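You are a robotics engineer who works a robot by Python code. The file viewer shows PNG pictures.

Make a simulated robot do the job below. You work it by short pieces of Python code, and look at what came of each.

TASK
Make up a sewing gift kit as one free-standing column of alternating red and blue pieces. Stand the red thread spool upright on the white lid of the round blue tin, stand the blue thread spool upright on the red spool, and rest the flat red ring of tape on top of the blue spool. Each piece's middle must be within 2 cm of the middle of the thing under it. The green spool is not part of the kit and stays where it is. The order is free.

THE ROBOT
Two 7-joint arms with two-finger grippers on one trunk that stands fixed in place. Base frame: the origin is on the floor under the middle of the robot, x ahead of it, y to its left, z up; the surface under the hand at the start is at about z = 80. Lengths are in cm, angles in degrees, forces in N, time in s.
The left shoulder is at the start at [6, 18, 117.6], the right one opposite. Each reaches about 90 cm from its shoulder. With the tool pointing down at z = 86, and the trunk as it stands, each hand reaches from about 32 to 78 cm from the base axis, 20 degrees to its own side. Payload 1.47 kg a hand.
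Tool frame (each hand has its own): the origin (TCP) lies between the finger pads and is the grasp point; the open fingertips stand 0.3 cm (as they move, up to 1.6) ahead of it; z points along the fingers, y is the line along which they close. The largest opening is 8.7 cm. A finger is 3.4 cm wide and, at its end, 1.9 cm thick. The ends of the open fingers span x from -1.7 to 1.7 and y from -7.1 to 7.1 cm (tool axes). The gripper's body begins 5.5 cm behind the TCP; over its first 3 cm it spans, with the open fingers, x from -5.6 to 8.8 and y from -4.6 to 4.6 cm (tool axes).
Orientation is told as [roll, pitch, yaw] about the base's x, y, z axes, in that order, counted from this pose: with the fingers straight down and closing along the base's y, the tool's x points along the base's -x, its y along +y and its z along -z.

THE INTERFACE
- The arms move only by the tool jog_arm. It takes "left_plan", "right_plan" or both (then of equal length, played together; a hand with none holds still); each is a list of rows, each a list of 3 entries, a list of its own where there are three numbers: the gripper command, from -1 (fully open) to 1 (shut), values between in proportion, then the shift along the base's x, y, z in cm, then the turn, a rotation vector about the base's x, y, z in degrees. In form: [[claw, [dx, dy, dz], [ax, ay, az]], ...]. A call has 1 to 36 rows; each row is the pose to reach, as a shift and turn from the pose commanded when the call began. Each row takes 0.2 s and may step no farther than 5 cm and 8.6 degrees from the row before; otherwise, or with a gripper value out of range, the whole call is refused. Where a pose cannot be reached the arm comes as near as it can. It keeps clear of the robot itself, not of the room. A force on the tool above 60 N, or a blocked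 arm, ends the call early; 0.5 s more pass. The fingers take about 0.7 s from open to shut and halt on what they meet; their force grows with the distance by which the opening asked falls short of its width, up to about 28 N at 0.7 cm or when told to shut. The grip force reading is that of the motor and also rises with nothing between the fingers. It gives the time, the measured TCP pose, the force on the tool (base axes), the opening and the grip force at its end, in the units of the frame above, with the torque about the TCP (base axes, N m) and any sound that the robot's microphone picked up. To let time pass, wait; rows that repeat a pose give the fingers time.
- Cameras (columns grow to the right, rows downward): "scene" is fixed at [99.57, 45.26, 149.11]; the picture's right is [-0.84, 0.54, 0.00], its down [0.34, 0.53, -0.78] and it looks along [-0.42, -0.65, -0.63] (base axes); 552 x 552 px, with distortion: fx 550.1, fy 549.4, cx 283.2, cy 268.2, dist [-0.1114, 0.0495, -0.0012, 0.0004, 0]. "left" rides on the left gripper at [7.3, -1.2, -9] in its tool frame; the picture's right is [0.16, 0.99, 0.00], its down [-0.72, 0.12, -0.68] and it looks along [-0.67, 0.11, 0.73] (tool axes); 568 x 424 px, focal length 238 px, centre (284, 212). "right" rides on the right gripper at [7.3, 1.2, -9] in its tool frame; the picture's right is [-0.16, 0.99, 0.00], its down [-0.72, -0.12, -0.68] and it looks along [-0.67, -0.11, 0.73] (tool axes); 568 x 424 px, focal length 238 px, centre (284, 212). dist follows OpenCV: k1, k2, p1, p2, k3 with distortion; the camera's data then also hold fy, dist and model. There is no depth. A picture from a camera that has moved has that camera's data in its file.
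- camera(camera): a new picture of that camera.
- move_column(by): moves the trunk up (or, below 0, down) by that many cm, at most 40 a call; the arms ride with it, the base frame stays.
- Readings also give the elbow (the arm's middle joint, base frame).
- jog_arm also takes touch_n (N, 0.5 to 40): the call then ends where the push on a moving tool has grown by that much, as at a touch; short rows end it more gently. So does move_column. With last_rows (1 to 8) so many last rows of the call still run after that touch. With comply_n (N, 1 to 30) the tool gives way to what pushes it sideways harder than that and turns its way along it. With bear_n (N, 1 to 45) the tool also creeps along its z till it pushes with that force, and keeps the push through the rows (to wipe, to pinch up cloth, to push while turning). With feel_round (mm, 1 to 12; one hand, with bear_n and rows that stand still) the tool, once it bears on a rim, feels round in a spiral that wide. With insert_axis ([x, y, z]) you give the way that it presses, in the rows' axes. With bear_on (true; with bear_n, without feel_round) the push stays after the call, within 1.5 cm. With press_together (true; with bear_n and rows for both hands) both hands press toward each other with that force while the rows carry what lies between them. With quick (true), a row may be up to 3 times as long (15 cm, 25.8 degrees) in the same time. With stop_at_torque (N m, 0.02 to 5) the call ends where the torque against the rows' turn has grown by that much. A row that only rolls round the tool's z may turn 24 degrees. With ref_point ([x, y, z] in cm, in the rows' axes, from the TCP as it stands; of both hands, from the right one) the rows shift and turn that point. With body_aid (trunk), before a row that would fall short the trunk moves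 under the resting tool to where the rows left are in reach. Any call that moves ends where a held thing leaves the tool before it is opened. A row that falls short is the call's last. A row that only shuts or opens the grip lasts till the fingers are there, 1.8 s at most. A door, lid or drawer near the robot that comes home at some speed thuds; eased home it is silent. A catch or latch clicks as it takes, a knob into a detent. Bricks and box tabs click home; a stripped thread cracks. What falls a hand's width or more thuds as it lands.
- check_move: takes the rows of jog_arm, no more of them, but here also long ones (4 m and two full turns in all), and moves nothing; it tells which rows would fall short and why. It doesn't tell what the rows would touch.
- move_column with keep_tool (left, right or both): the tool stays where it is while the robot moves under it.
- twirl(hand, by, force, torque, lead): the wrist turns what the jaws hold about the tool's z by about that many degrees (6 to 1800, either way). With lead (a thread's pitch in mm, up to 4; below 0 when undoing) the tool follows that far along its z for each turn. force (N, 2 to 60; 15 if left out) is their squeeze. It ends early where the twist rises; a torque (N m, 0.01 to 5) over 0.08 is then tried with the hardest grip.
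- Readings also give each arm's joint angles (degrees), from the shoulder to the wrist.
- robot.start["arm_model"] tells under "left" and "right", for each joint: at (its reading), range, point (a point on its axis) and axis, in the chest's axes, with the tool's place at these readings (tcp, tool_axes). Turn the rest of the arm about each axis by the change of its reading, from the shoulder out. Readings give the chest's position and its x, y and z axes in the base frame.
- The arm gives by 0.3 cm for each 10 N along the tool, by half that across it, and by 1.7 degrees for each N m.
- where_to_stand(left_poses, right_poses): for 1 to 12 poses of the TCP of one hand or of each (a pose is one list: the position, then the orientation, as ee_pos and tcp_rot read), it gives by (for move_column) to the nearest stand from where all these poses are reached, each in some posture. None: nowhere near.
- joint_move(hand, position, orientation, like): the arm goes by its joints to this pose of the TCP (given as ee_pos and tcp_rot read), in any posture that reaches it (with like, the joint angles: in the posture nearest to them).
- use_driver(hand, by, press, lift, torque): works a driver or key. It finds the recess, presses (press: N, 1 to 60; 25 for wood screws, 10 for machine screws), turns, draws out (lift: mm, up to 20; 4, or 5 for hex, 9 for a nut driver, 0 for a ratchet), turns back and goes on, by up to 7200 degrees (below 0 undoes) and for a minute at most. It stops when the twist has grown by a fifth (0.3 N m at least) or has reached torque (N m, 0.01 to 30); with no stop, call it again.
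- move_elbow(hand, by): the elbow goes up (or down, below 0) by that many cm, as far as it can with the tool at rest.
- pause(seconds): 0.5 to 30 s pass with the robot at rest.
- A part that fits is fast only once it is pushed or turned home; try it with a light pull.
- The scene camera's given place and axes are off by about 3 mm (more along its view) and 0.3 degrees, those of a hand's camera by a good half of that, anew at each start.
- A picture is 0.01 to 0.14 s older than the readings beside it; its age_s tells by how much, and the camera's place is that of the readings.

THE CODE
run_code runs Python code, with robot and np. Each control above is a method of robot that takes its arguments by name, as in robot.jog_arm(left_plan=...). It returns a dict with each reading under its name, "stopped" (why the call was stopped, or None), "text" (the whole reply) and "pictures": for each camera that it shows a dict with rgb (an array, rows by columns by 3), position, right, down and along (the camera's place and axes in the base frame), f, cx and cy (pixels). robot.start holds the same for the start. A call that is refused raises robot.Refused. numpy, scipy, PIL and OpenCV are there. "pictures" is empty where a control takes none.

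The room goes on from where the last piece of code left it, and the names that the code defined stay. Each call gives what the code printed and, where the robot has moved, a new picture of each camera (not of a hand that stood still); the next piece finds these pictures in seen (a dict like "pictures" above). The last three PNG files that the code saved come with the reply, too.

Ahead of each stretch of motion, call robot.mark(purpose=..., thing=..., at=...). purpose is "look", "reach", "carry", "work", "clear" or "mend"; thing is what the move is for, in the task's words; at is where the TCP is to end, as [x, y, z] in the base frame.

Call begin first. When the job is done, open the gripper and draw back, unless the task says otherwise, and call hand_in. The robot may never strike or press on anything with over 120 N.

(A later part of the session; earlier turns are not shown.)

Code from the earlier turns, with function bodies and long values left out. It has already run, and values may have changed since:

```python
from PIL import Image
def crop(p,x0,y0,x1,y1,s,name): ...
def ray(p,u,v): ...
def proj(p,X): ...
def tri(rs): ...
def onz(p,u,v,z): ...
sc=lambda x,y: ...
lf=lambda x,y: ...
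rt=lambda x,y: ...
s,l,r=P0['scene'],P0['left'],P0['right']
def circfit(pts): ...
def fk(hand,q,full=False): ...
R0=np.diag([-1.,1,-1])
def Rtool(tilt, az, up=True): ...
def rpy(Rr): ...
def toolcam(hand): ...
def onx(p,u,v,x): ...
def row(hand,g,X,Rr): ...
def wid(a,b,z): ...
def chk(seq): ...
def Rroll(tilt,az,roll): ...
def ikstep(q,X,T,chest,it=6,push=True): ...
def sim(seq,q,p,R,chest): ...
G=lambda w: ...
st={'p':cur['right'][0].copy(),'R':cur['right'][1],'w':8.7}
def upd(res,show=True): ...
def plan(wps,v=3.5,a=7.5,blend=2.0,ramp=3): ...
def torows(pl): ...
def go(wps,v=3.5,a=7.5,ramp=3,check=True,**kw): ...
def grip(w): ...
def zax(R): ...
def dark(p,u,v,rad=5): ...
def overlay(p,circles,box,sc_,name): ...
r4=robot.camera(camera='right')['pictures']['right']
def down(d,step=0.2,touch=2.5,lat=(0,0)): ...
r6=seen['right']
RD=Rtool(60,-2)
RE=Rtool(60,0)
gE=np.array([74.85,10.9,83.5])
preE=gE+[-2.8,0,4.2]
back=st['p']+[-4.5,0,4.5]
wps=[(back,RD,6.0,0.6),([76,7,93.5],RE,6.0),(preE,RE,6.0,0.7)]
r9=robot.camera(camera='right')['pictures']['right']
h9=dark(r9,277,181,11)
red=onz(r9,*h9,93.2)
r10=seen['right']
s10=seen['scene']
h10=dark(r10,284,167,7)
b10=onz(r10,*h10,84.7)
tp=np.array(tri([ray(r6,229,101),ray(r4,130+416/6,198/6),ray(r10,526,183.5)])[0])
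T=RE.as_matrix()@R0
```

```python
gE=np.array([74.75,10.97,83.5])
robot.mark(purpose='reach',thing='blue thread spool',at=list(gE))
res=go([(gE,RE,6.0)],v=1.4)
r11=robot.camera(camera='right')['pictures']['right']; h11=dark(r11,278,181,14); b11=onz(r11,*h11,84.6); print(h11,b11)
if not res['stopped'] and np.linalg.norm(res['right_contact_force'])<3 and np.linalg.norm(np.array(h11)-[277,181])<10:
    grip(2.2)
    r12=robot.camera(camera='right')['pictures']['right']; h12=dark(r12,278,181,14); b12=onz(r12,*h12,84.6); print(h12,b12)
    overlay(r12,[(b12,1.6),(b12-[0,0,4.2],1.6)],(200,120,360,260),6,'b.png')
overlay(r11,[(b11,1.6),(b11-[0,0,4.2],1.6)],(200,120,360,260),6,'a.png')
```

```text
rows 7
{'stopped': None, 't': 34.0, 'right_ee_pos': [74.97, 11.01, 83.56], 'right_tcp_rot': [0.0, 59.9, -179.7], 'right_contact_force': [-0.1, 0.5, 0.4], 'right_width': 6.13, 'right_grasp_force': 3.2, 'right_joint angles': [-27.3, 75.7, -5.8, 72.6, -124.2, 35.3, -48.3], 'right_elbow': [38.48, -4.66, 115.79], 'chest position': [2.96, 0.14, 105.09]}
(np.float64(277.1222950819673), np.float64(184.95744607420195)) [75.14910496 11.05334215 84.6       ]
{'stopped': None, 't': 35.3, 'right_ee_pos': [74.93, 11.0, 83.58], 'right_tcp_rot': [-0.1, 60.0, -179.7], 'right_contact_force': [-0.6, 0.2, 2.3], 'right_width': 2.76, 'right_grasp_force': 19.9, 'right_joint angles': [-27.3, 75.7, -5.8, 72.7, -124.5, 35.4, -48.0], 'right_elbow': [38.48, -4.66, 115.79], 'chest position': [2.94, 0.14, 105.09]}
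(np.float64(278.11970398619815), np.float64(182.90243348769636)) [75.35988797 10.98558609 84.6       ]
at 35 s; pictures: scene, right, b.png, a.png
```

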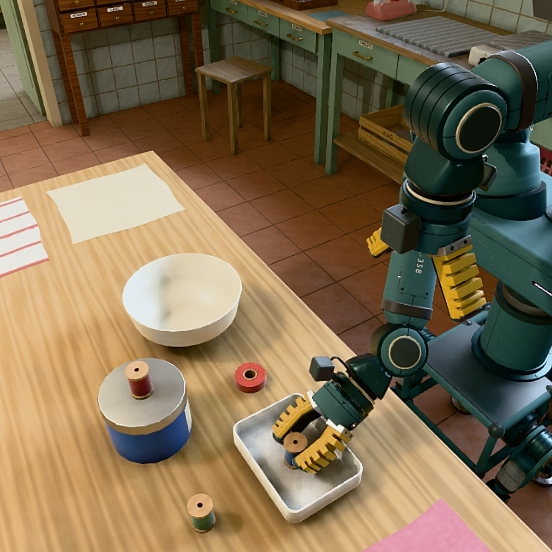

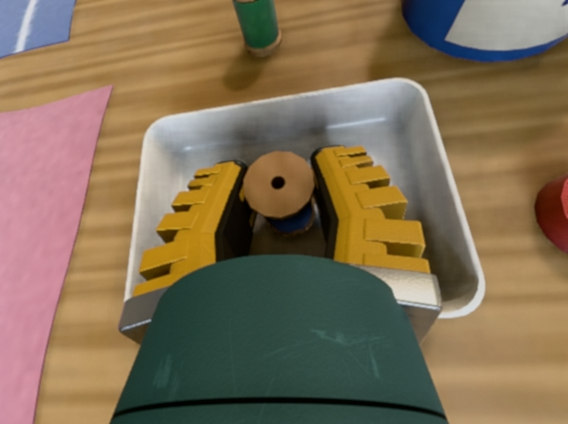

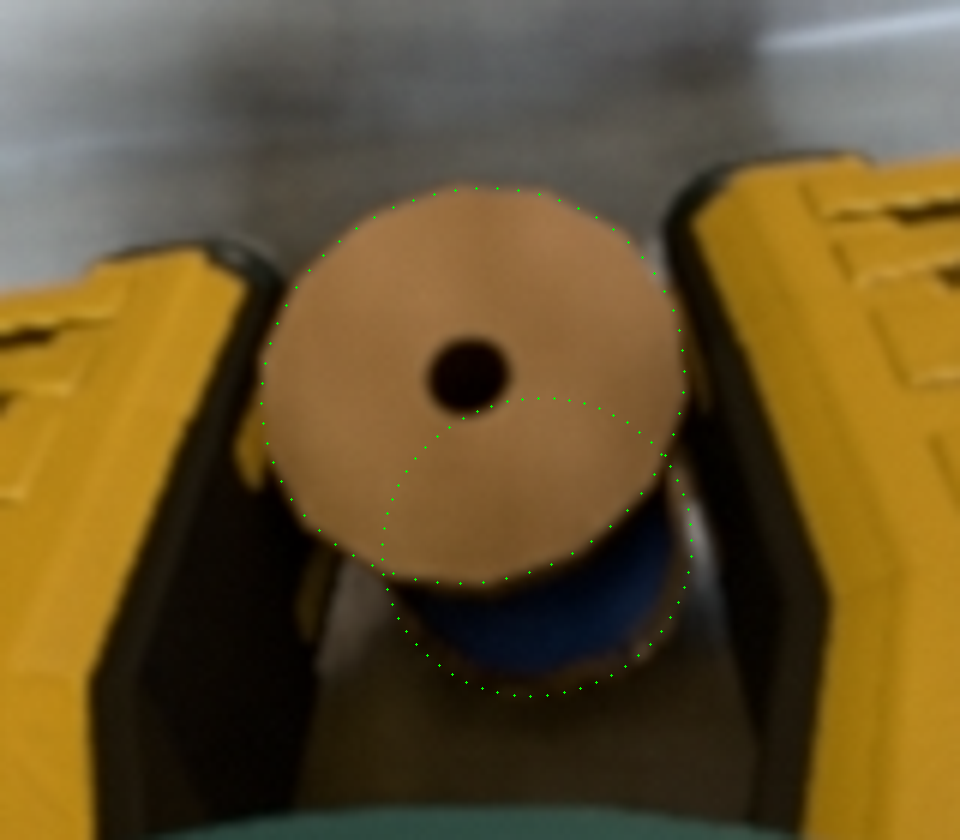

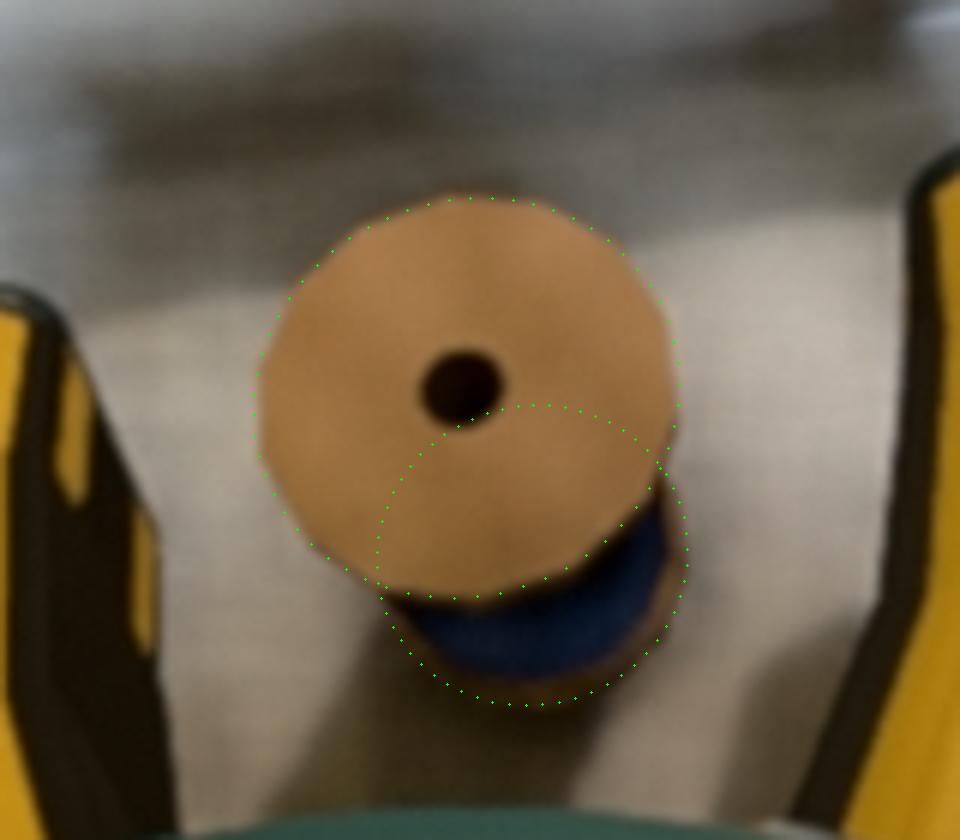

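```python
robot.mark(purpose='carry',thing='blue thread spool',at=[89.95,-4.8,96.25])
res=go([([74.7,10.6,90.5],RE,2.2,0.8),([81,-1,99.5],RD,2.2),([89.3,-4.7,99.8],RD,2.2,0.8),([89.95,-4.8,97.5],RD,2.2,0.5)],v=2.8)
r13=robot.camera(camera='right')['pictures']['right']; s13=robot.camera(camera='scene')['pictures']['scene']
h13=dark(r13,278,183,12); zt=st['p'][2]+1.05; b13=onz(r13,*h13,zt); print(h13,b13,red)
overlay(r13,[(b13,1.6),(b13-[0,0,4.15],1.6),(red,1.6),(red-[0,0,4.15],1.6)],(200,130,360,270),6,'a.png')
crop(s13,90,310,200,420,8,'b.png')
```

```text
rows 18
{'stopped': None, 't': 39.4, 'right_ee_pos': [89.9, -4.82, 97.49], 'right_tcp_rot': [0.8, 59.7, 178.6], 'right_contact_force': [0.0, -0.3, 0.1], 'right_width': 2.72, 'right_grasp_force': 18.8, 'right_joint angles': [-10.3, 74.7, 3.9, 36.9, -74.6, 24.6, -121.5], 'right_elbow': [41.58, -13.7, 113.38], 'chest position': [2.97, 0.14, 105.09]}
(np.float64(278.10931540738335), np.float64(182.64827195217126)) [90.3267681  -4.75221376 98.54      ] [90.07840473 -4.69850537 93.2       ]
at 39 s; pictures: scene, right, a.png, b.png
```

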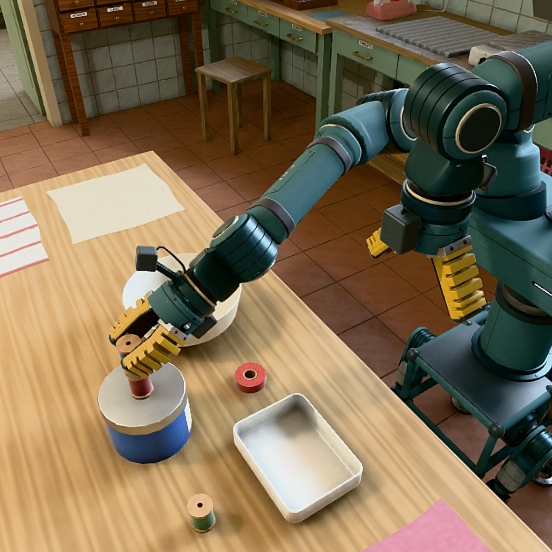

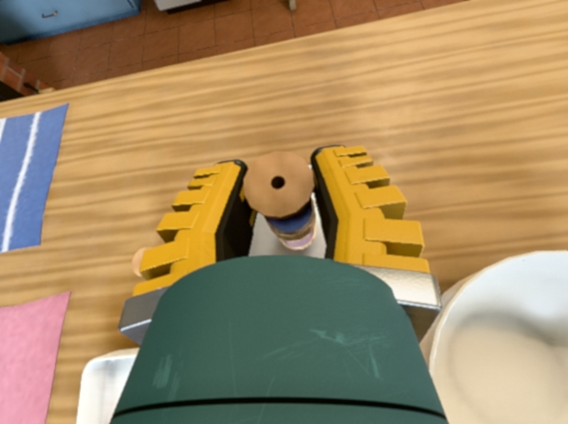

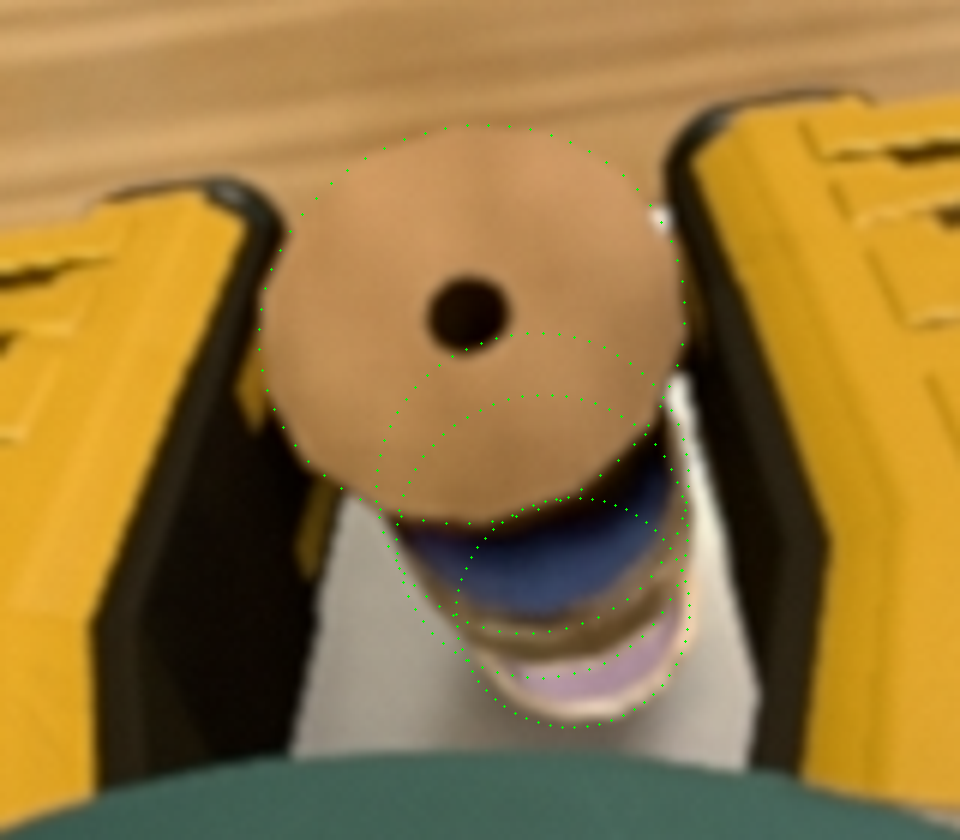

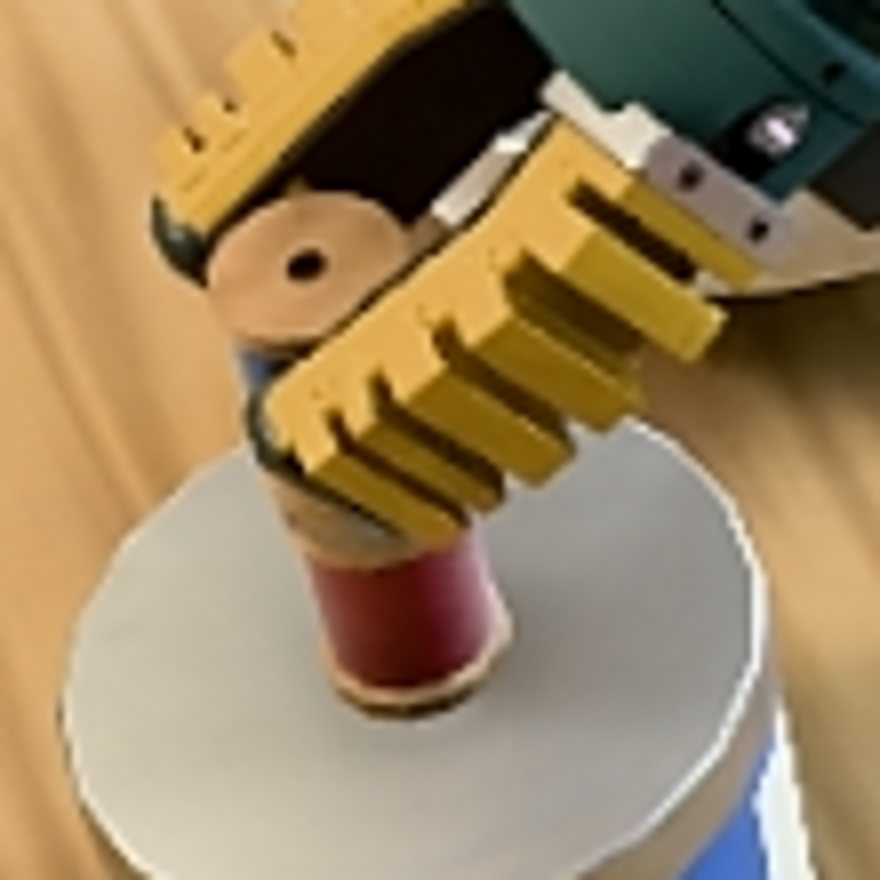

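```python
a_=onz(s13,*dark(s13,128,343,4),98.54); b_=onz(s10,*dark(s10,136,369,4),93.15); print(a_,b_)
if np.linalg.norm((a_-b_)[:2])<0.35:
    res=down(2.1,step=0.15)
```

```text
[90.59331365 -4.89519731 98.54      ] [90.40083945 -5.05576624 93.15      ]
{'stopped': "stopped in row 9 (right hand): the force on the tool changed by as much as was asked; the commanded pose now lies on the row's line, as far along as the tool got", 't': 41.6, 'right_ee_pos': [89.89, -4.78, 96.52], 'right_tcp_rot': [0.8, 59.7, 178.5], 'right_contact_force': [-0.6, 0.6, 1.0], 'right_width': 2.72, 'right_grasp_force': 19.0, 'right_joint angles': [-10.4, 75.1, 2.8, 37.4, -75.3, 23.8, -119.7], 'right_elbow': [41.88, -13.43, 112.77], 'chest position': [2.95, 0.14, 105.09]}
at 42 s; pictures: scene, right
```

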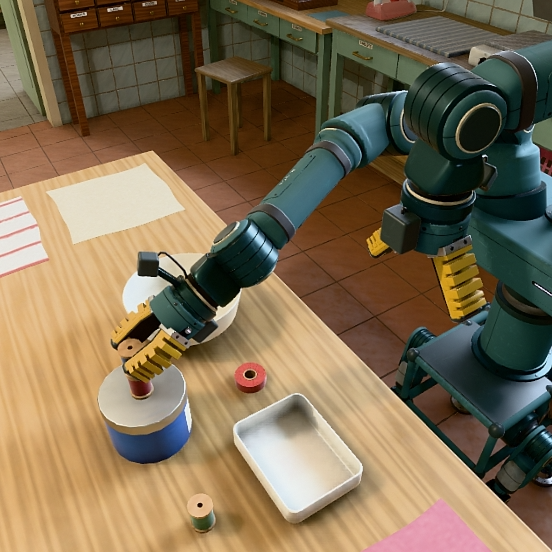

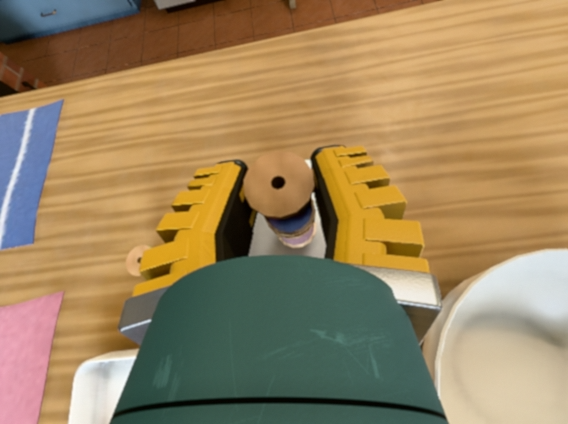

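```python
RF=Rtool(60,-2)
gF=np.array([73.0,-5.0,82.35]); preF=gF+[-1.5,0.05,3.8]
back=st['p']+[-5,0.15,3.2]
wps=[(back,RD,6.5,0.55),([73.5,-4.8,96],RF,6.5),(preF,RF,6.5,0.7)]
print(robot.check_move(right_plan=torows(plan(wps+[(gF,RF,6.5),([75,-5,101],RF,6.5),([90.3,-4.8,103],RD,6.5),([90.3,-4.8,99.5],RD,6.5)],4)))['text'])
robot.mark(purpose='clear',thing='blue thread spool',at=list(back))
grip(6.5)
r14=robot.camera(camera='right')['pictures']['right']; p14=st['p'].copy()
h14=dark(r14,278,183,12); blue=onz(r14,*h14,97.6); print(h14,blue)
Image.fromarray(r14['rgb']).save('a.png')
if np.linalg.norm(np.array(h14)-h13)<6:
    robot.mark(purpose='reach',thing='red ring of tape',at=list(gF))
    res=go(wps,v=3)
```

```text
every row is in reach
{'stopped': None, 't': 42.4, 'right_ee_pos': [89.89, -4.78, 96.5], 'right_tcp_rot': [0.8, 59.7, 178.5], 'right_contact_force': [-0.1, -0.3, 0.1], 'right_width': 6.64, 'right_grasp_force': 2.9, 'right_joint angles': [-10.4, 75.1, 2.7, 37.4, -75.4, 23.8, -119.7], 'right_elbow': [41.88, -13.43, 112.77], 'chest position': [2.96, 0.14, 105.09]}
(np.float64(279.25164225912135), np.float64(183.54775011900432)) [90.09695141 -4.74046402 97.6       ]
rows 16
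{'stopped': None, 't': 45.9, 'right_ee_pos': [71.46, -4.93, 86.3], 'right_tcp_rot': [-0.1, 60.1, 177.9], 'right_contact_force': [0.1, -0.9, 0.8], 'right_width': 6.64, 'right_grasp_force': 3.3, 'right_joint angles': [-13.6, 58.4, -3.4, 98.2, -147.5, 40.8, -33.7], 'right_elbow': [37.72, -16.36, 122.66], 'chest position': [2.96, 0.14, 105.09]}
at 46 s; pictures: scene, right, a.png
```

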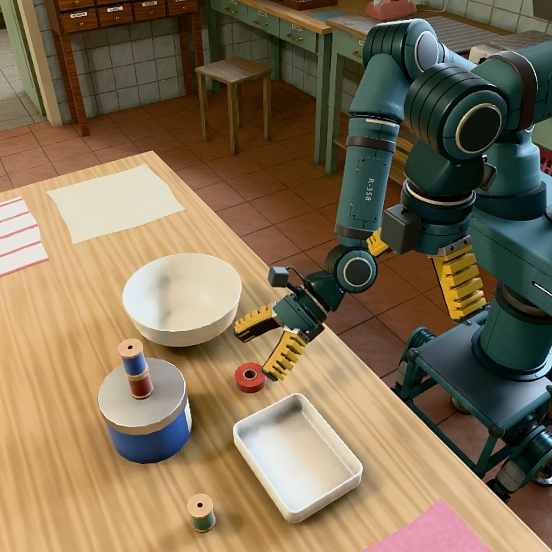

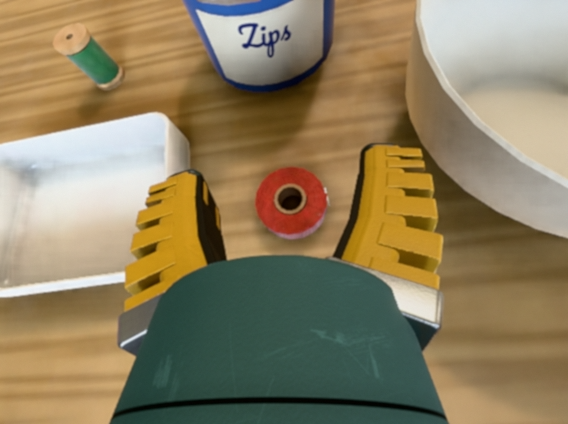

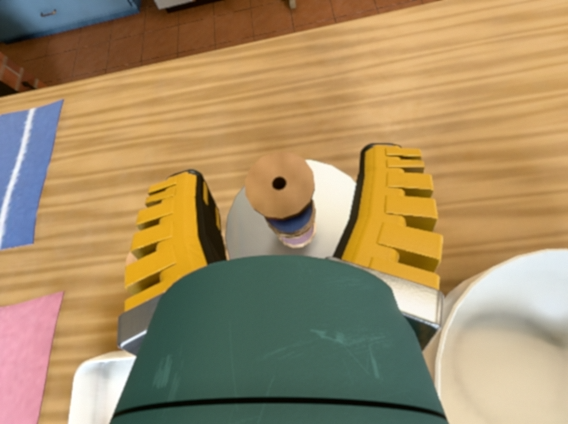

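```python
r15=seen['right']; s15=seen['scene']
t15=onz(r15,290.3,199.3,81.7); print(t15)
overlay(r15,[(t15,2.5),(t15,0.8),([t15[0],t15[1],80.0],2.5)],(230,145,350,255),7,'a.png')
print('tray',onz(r15,168,130,82.9),onz(r15,168,170,82.9))
print('bowl rim',[onz(r15,*q,88.1).round(1) for q in ((416,20),(430,70),(480,122),(540,163))])
print('blue top scene',onz(s15,*dark(s15,130,347,4),97.55))
crop(s15,90,320,200,430,8,'b.png')
```

```text
[73.05025788 -4.96406645 81.7       ]
tray [79.63926136  3.40783979 82.9       ] [76.24014902  3.28888171 82.9       ]
bowl rim [array([ 78.5, -12.3,  88.1]), array([ 75.5, -12.1,  88.1]), array([ 72.6, -13.1,  88.1]), array([ 70.5, -14.4,  88.1])]
blue top scene [90.46671135 -5.05464672 97.55      ]
at 46 s; pictures: a.png, b.png
```

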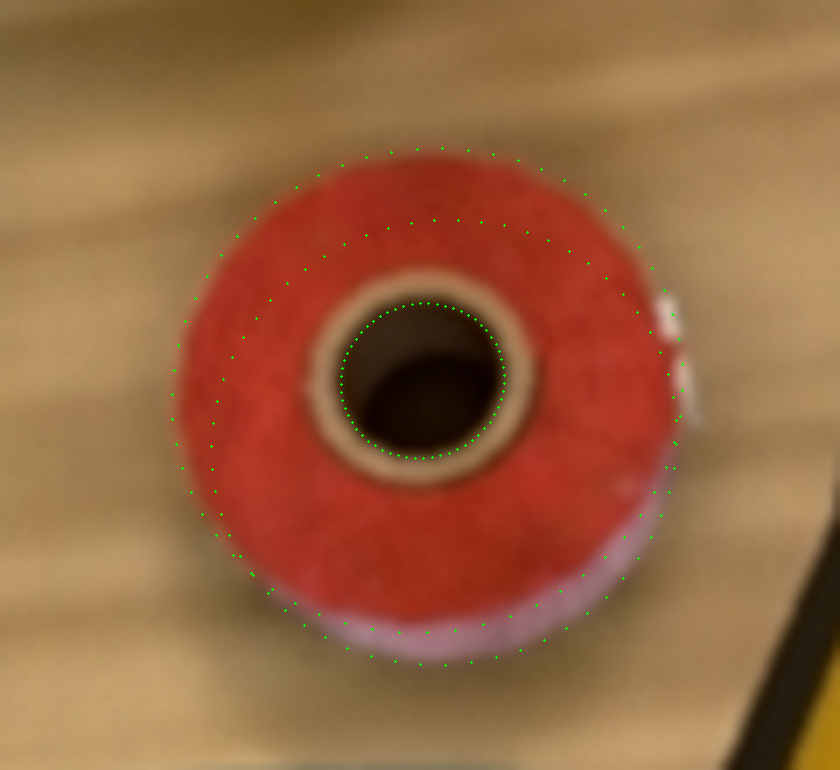

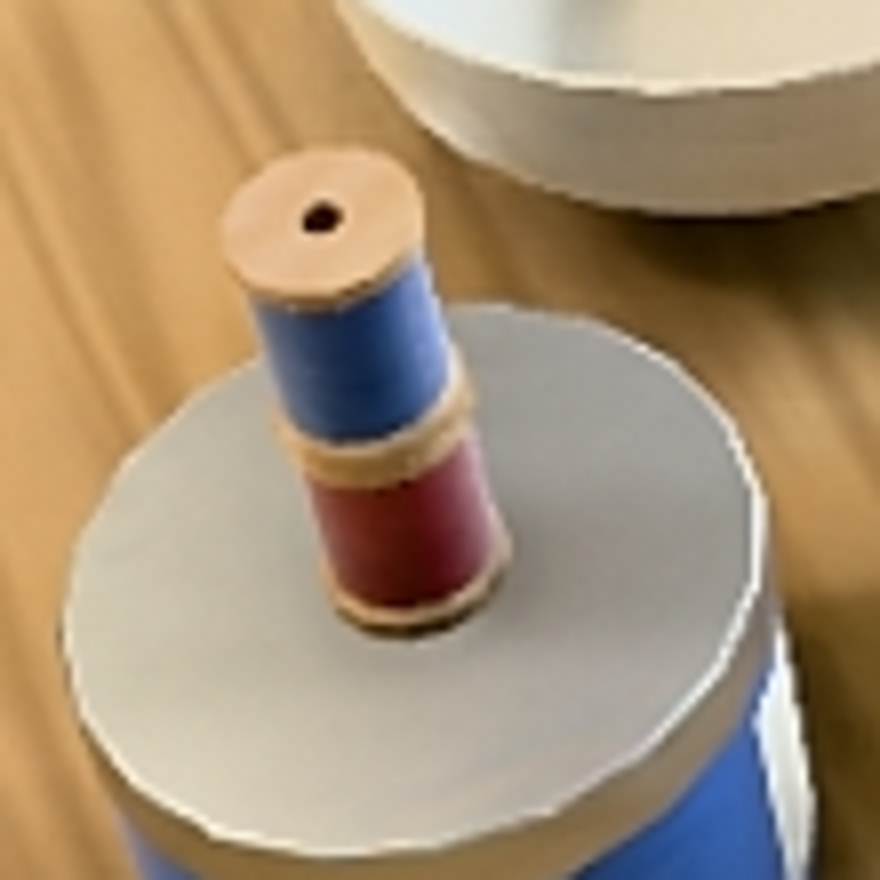

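```python
gF=np.array([73.05,-4.98,82.3])
robot.mark(purpose='reach',thing='red ring of tape',at=list(gF))
res=go([(gF+[0,0,1.2],RF,6.5),(gF,RF,6.5,0.6)],v=0.9,touch_n=4)
r16=robot.camera(camera='right')['pictures']['right']
crop(r16,150,110,430,280,4,'a.png')
if not res['stopped']:
    grip(4.0)
    r17=robot.camera(camera='right')['pictures']['right']; s17=robot.camera(camera='scene')['pictures']['scene']
    crop(r17,150,110,430,280,4,'b.png'); crop(s17,205,310,325,420,8,'c.png')
```

```text
rows 9
{'stopped': None, 't': 48.4, 'right_ee_pos': [73.15, -5.09, 82.09], 'right_tcp_rot': [-0.1, 60.1, 177.9], 'right_contact_force': [-0.7, -0.3, 0.0], 'right_width': 6.64, 'right_grasp_force': 3.3, 'right_joint angles': [-11.5, 64.7, -3.2, 92.3, -150.1, 40.8, -32.4], 'right_elbow': [39.66, -15.83, 119.09], 'chest position': [2.96, 0.14, 105.09]}
{'stopped': None, 't': 49.1, 'right_ee_pos': [73.14, -5.08, 82.1], 'right_tcp_rot': [-0.1, 60.1, 177.9], 'right_contact_force': [-0.7, -0.1, 0.2], 'right_width': 4.86, 'right_grasp_force': 21.1, 'right_joint angles': [-11.5, 64.7, -3.2, 92.3, -150.0, 40.8, -32.4], 'right_elbow': [39.66, -15.83, 119.09], 'chest position': [2.96, 0.14, 105.09]}
at 49 s; pictures: scene, right, a.png, b.png, c.png
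```

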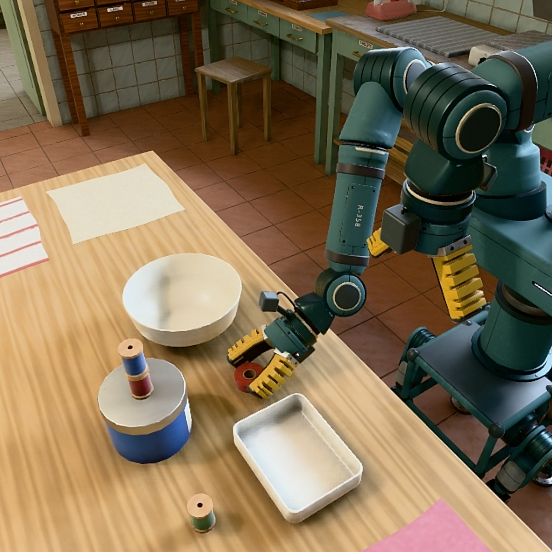

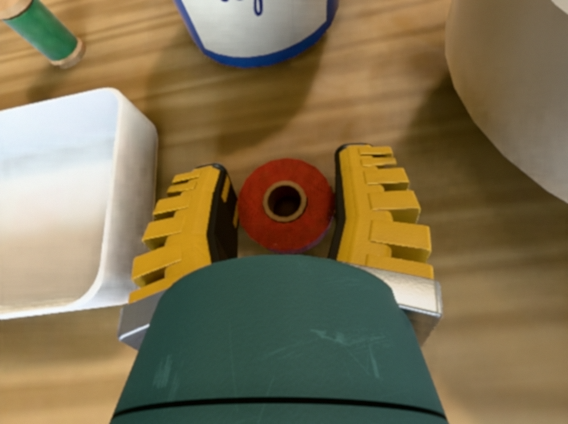

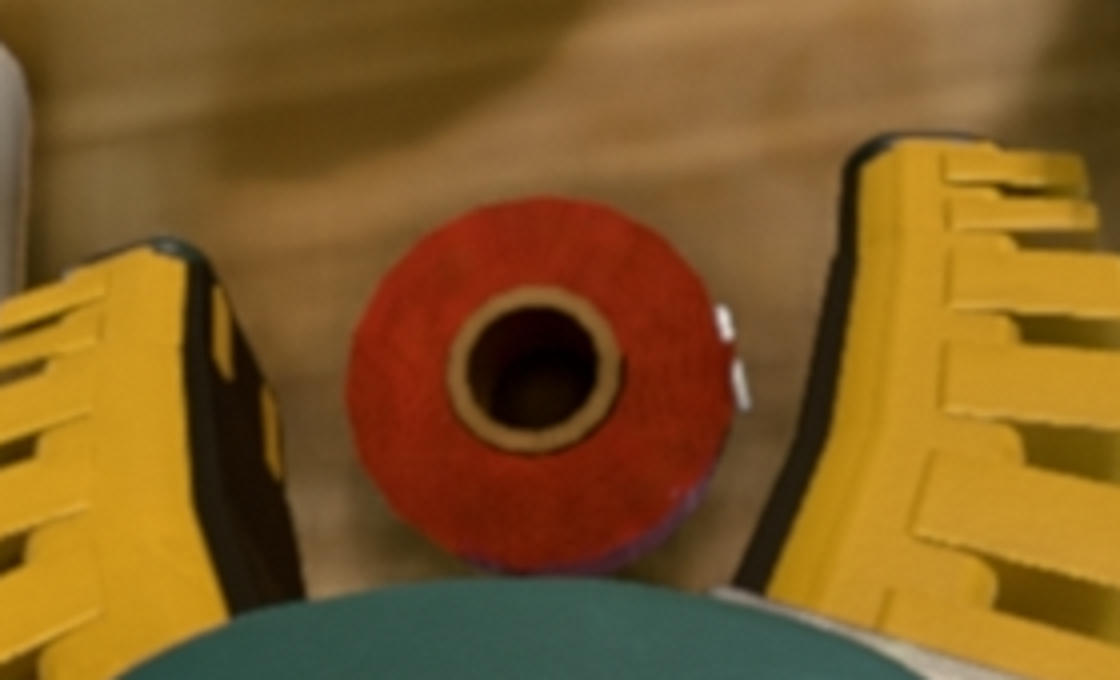

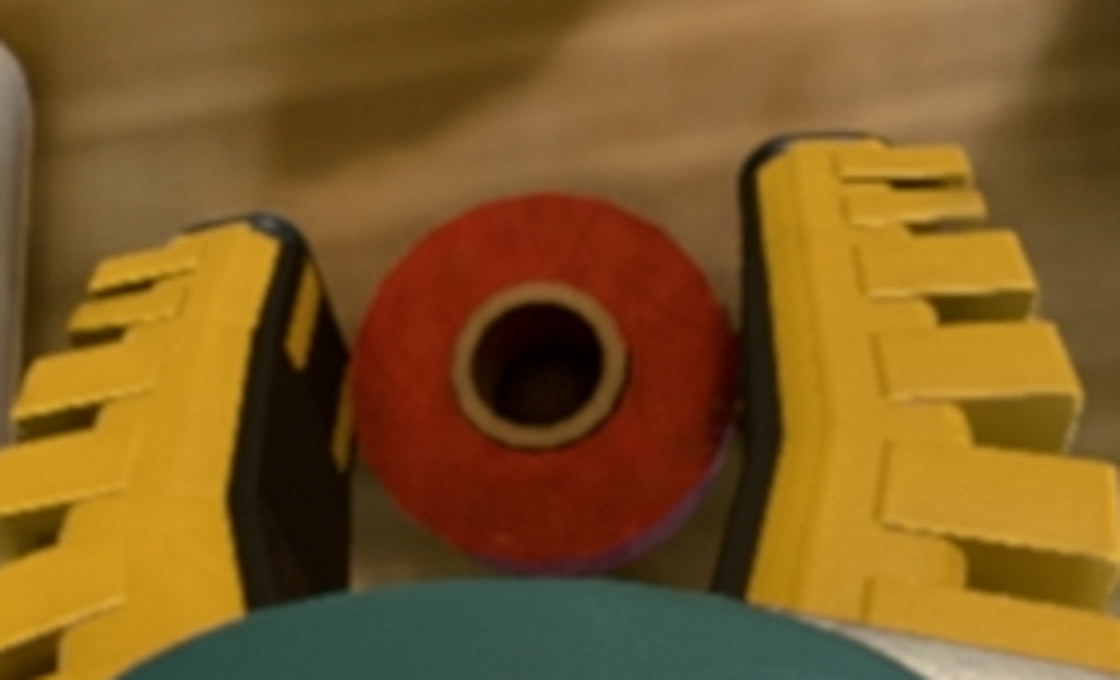

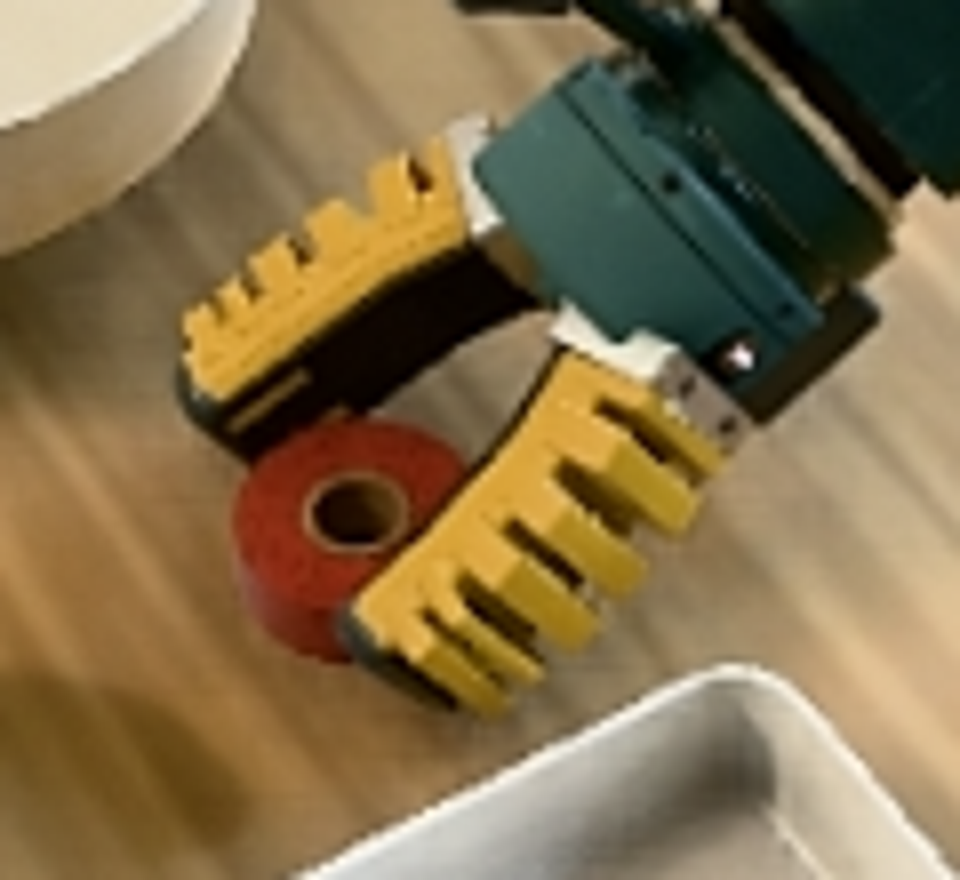

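```python
robot.mark(purpose='carry',thing='red ring of tape',at=[90.2,-4.8,99.7])
res=go([([73.3,-4.9,91],RF,4.0,0.8),([80,-4.8,102.5],RD,4.0),([89.6,-4.8,102.8],RD,4.0,0.75),([90.2,-4.8,100.9],RD,4.0,0.45)],v=2.8)
r18=robot.camera(camera='right')['pictures']['right']; s18=robot.camera(camera='scene')['pictures']['scene']
zt=st['p'][2]-0.4; t18=onz(r18,150+539/4,110+364/4,zt); print(t18,blue)
overlay(r18,[(t18,2.45),(blue,1.6),(blue,0.3)],(200,130,360,270),6,'a.png')
overlay(s18,[([90.47,-5.05,zt],2.45),([90.47,-5.05,zt],0.8),([90.47,-5.05,97.55],1.6)],(85,295,195,405),8,'b.png')
```

```text
rows 18
{'stopped': None, 't': 53.1, 'right_ee_pos': [90.04, -4.71, 100.86], 'right_tcp_rot': [-0.1, 60.1, 177.9], 'right_contact_force': [0.6, 0.9, -0.1], 'right_width': 4.75, 'right_grasp_force': 26.8, 'right_joint angles': [-11.6, 73.2, 3.0, 34.6, -66.9, 26.1, -128.5], 'right_elbow': [40.95, -13.42, 114.14], 'chest position': [2.97, 0.14, 105.09]}
[ 90.19866876  -4.67951179 100.46      ] [90.09695141 -4.74046402 97.6       ]
at 53 s; pictures: scene, right, a.png, b.png
```

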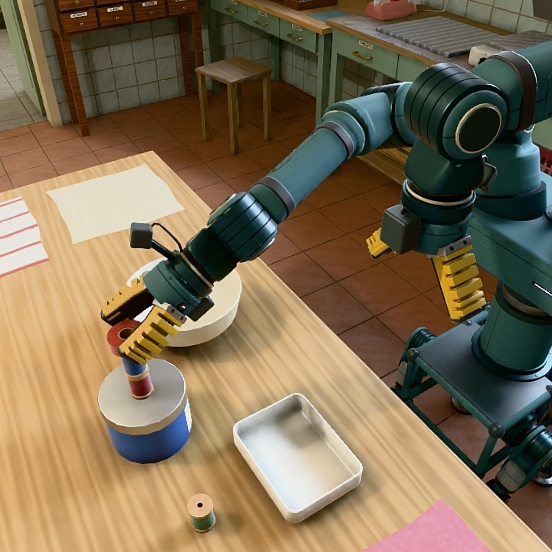

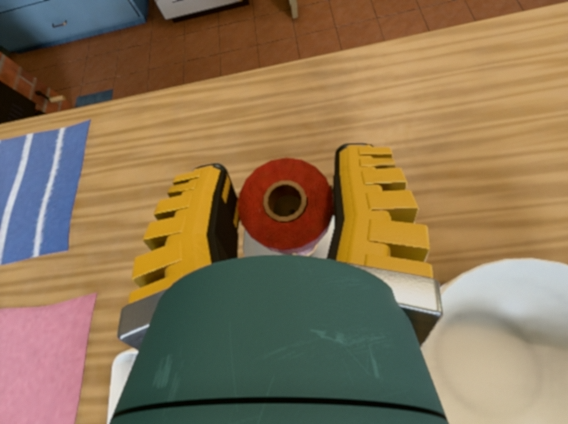

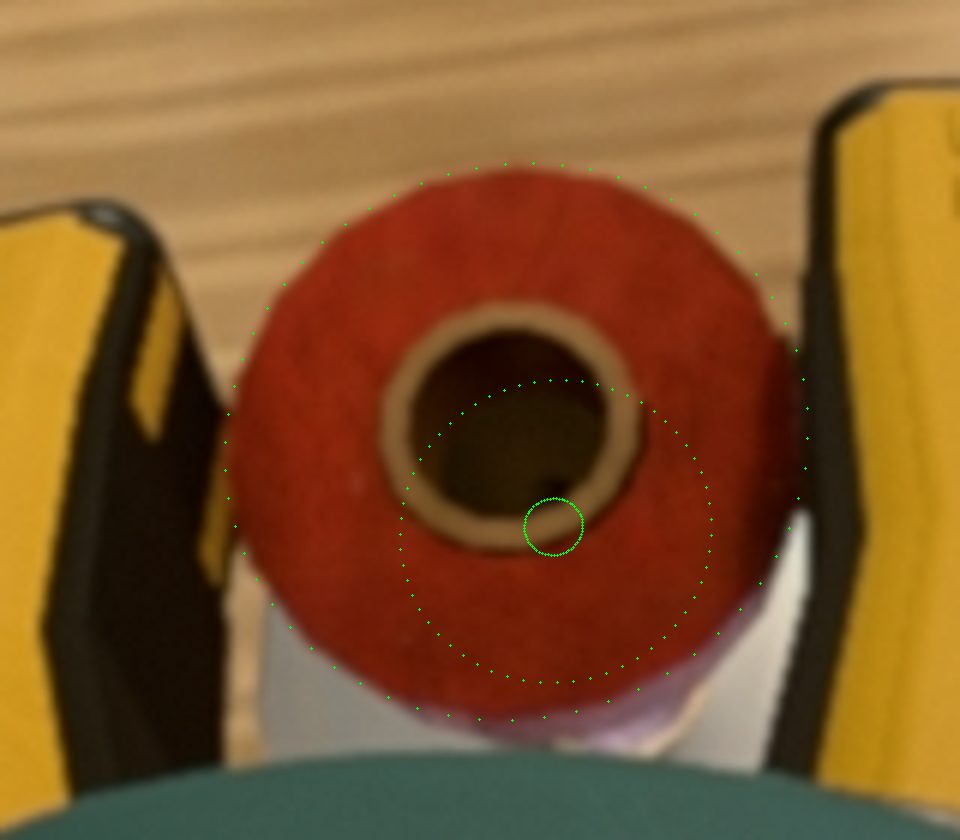

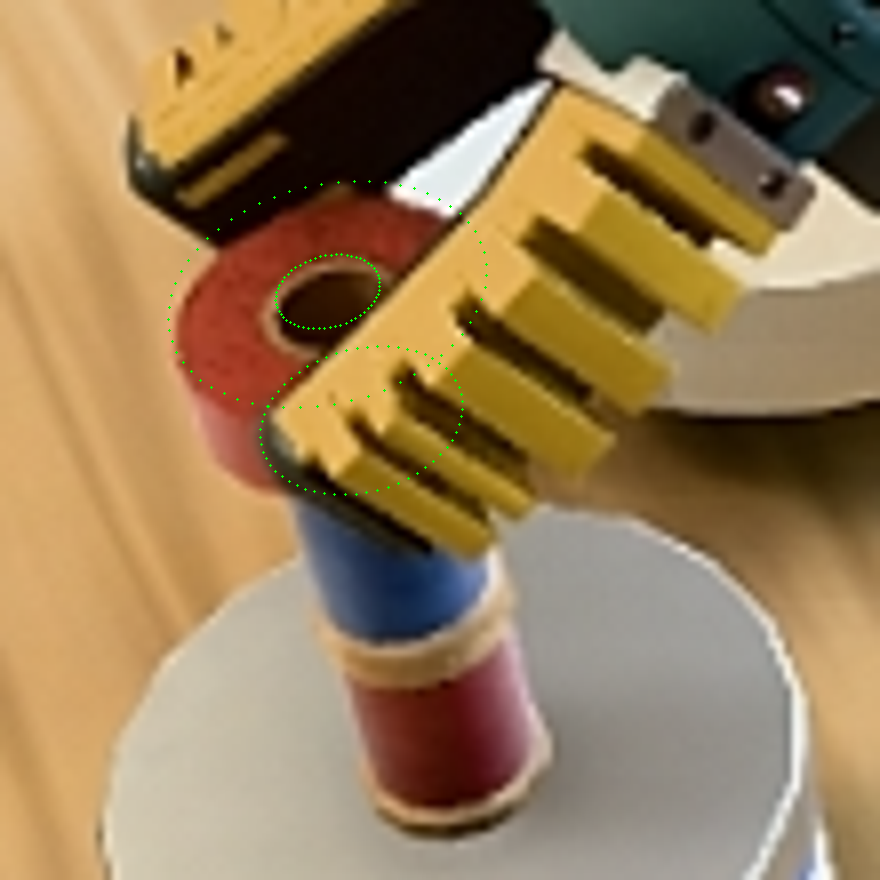

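```python
res=down(2.1,step=0.15,lat=(0,-0.1))
s19=robot.camera(camera='scene')['pictures']['scene']; crop(s19,85,295,195,405,8,'a.png')
```

```text
{'stopped': "stopped in row 10 (right hand): the force on the tool changed by as much as was asked; the commanded pose now lies on the row's line, as far along as the tool got", 't': 55.5, 'right_ee_pos': [90.07, -4.88, 100.04], 'right_tcp_rot': [-0.1, 60.1, 177.9], 'right_contact_force': [1.4, -0.6, 1.0], 'right_width': 4.75, 'right_grasp_force': 26.5, 'right_joint angles': [-11.6, 73.5, 1.8, 35.4, -67.5, 25.0, -126.7], 'right_elbow': [41.39, -13.13, 113.8], 'chest position': [2.95, 0.14, 105.09]}
at 55 s; pictures: scene, right, a.png
```

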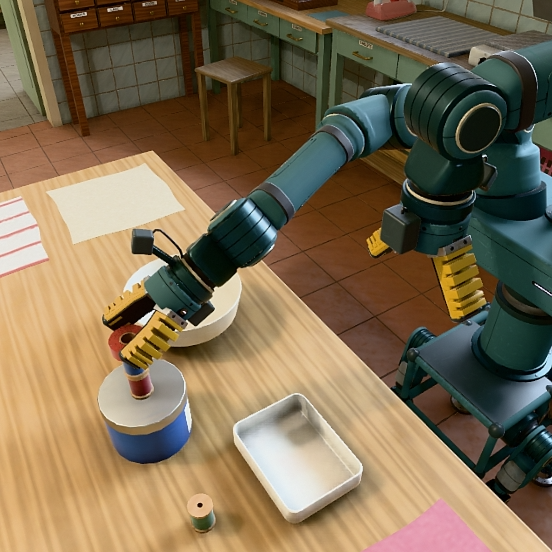

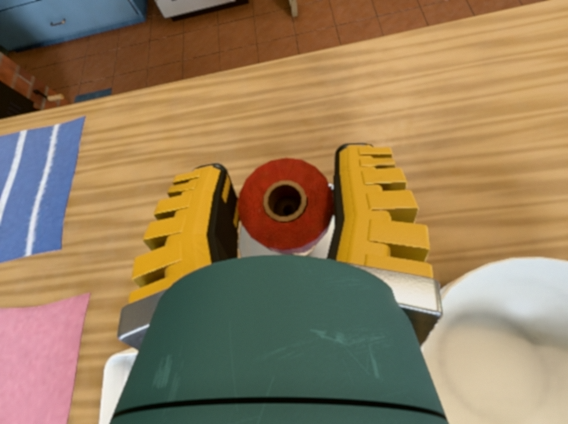

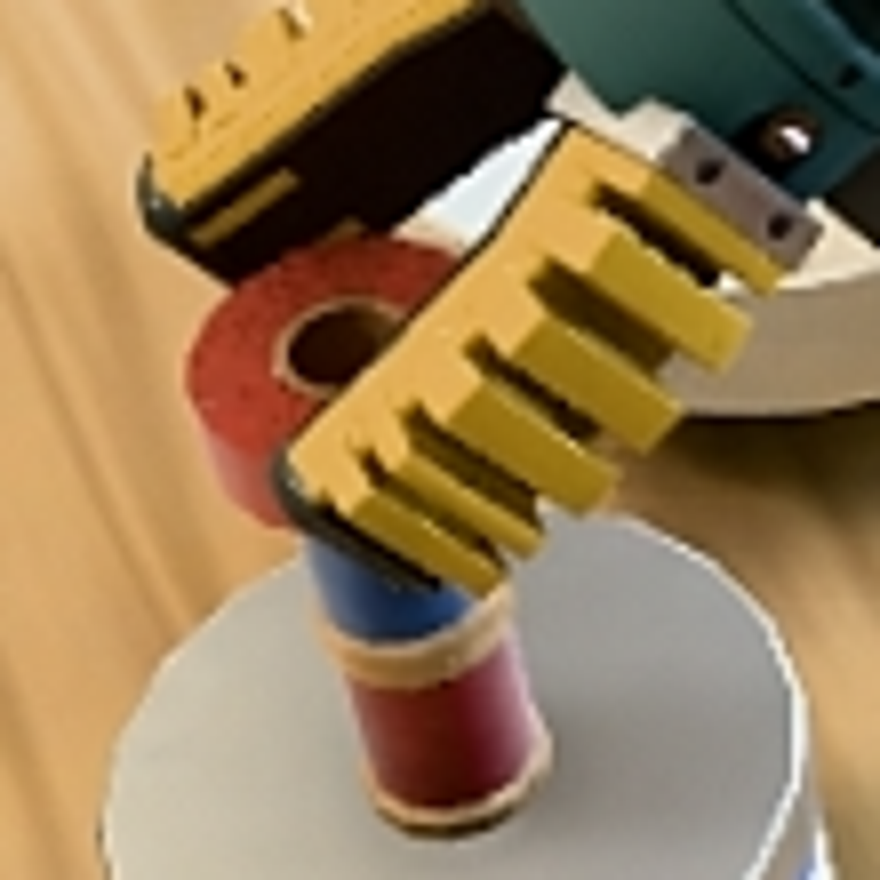

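```python
end=st['p']+[-14,0.4,7.5]
robot.mark(purpose='clear',thing='red ring of tape',at=list(end))
grip(7.2)
r20=robot.camera(camera='right')['pictures']['right']
res=go([(st['p']+[-4.5,0.15,3],RD,8.0,0.55),(end,RD,8.7)],v=2.8)
s21=robot.camera(camera='scene')['pictures']['scene']; r21=robot.camera(camera='right')['pictures']['right']
crop(s21,80,300,220,475,6,'a.png'); crop(r21,190,20,390,260,4,'b.png'); crop(r20,200,130,360,270,5,'c.png')
```

```text
{'stopped': None, 't': 56.2, 'right_ee_pos': [90.06, -4.87, 100.03], 'right_tcp_rot': [0.0, 60.1, 178.0], 'right_contact_force': [-0.1, 0.2, 0.2], 'right_width': 7.34, 'right_grasp_force': 2.7, 'right_joint angles': [-11.6, 73.5, 1.8, 35.5, -67.6, 25.0, -126.6], 'right_elbow': [41.39, -13.13, 113.8], 'chest position': [2.96, 0.14, 105.09]}
rows 11
{'stopped': None, 't': 58.9, 'right_ee_pos': [76.18, -4.43, 107.52], 'right_tcp_rot': [-0.1, 60.0, 178.1], 'right_contact_force': [0.1, -0.4, 1.0], 'right_width': 8.64, 'right_grasp_force': 0.1, 'right_joint angles': [-32.9, 45.0, -23.5, 85.2, -96.2, 16.2, -77.5], 'right_elbow': [30.54, -12.6, 131.74], 'chest position': [2.96, 0.14, 105.09]}
at 59 s; pictures: scene, right, a.png, b.png, c.png
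```

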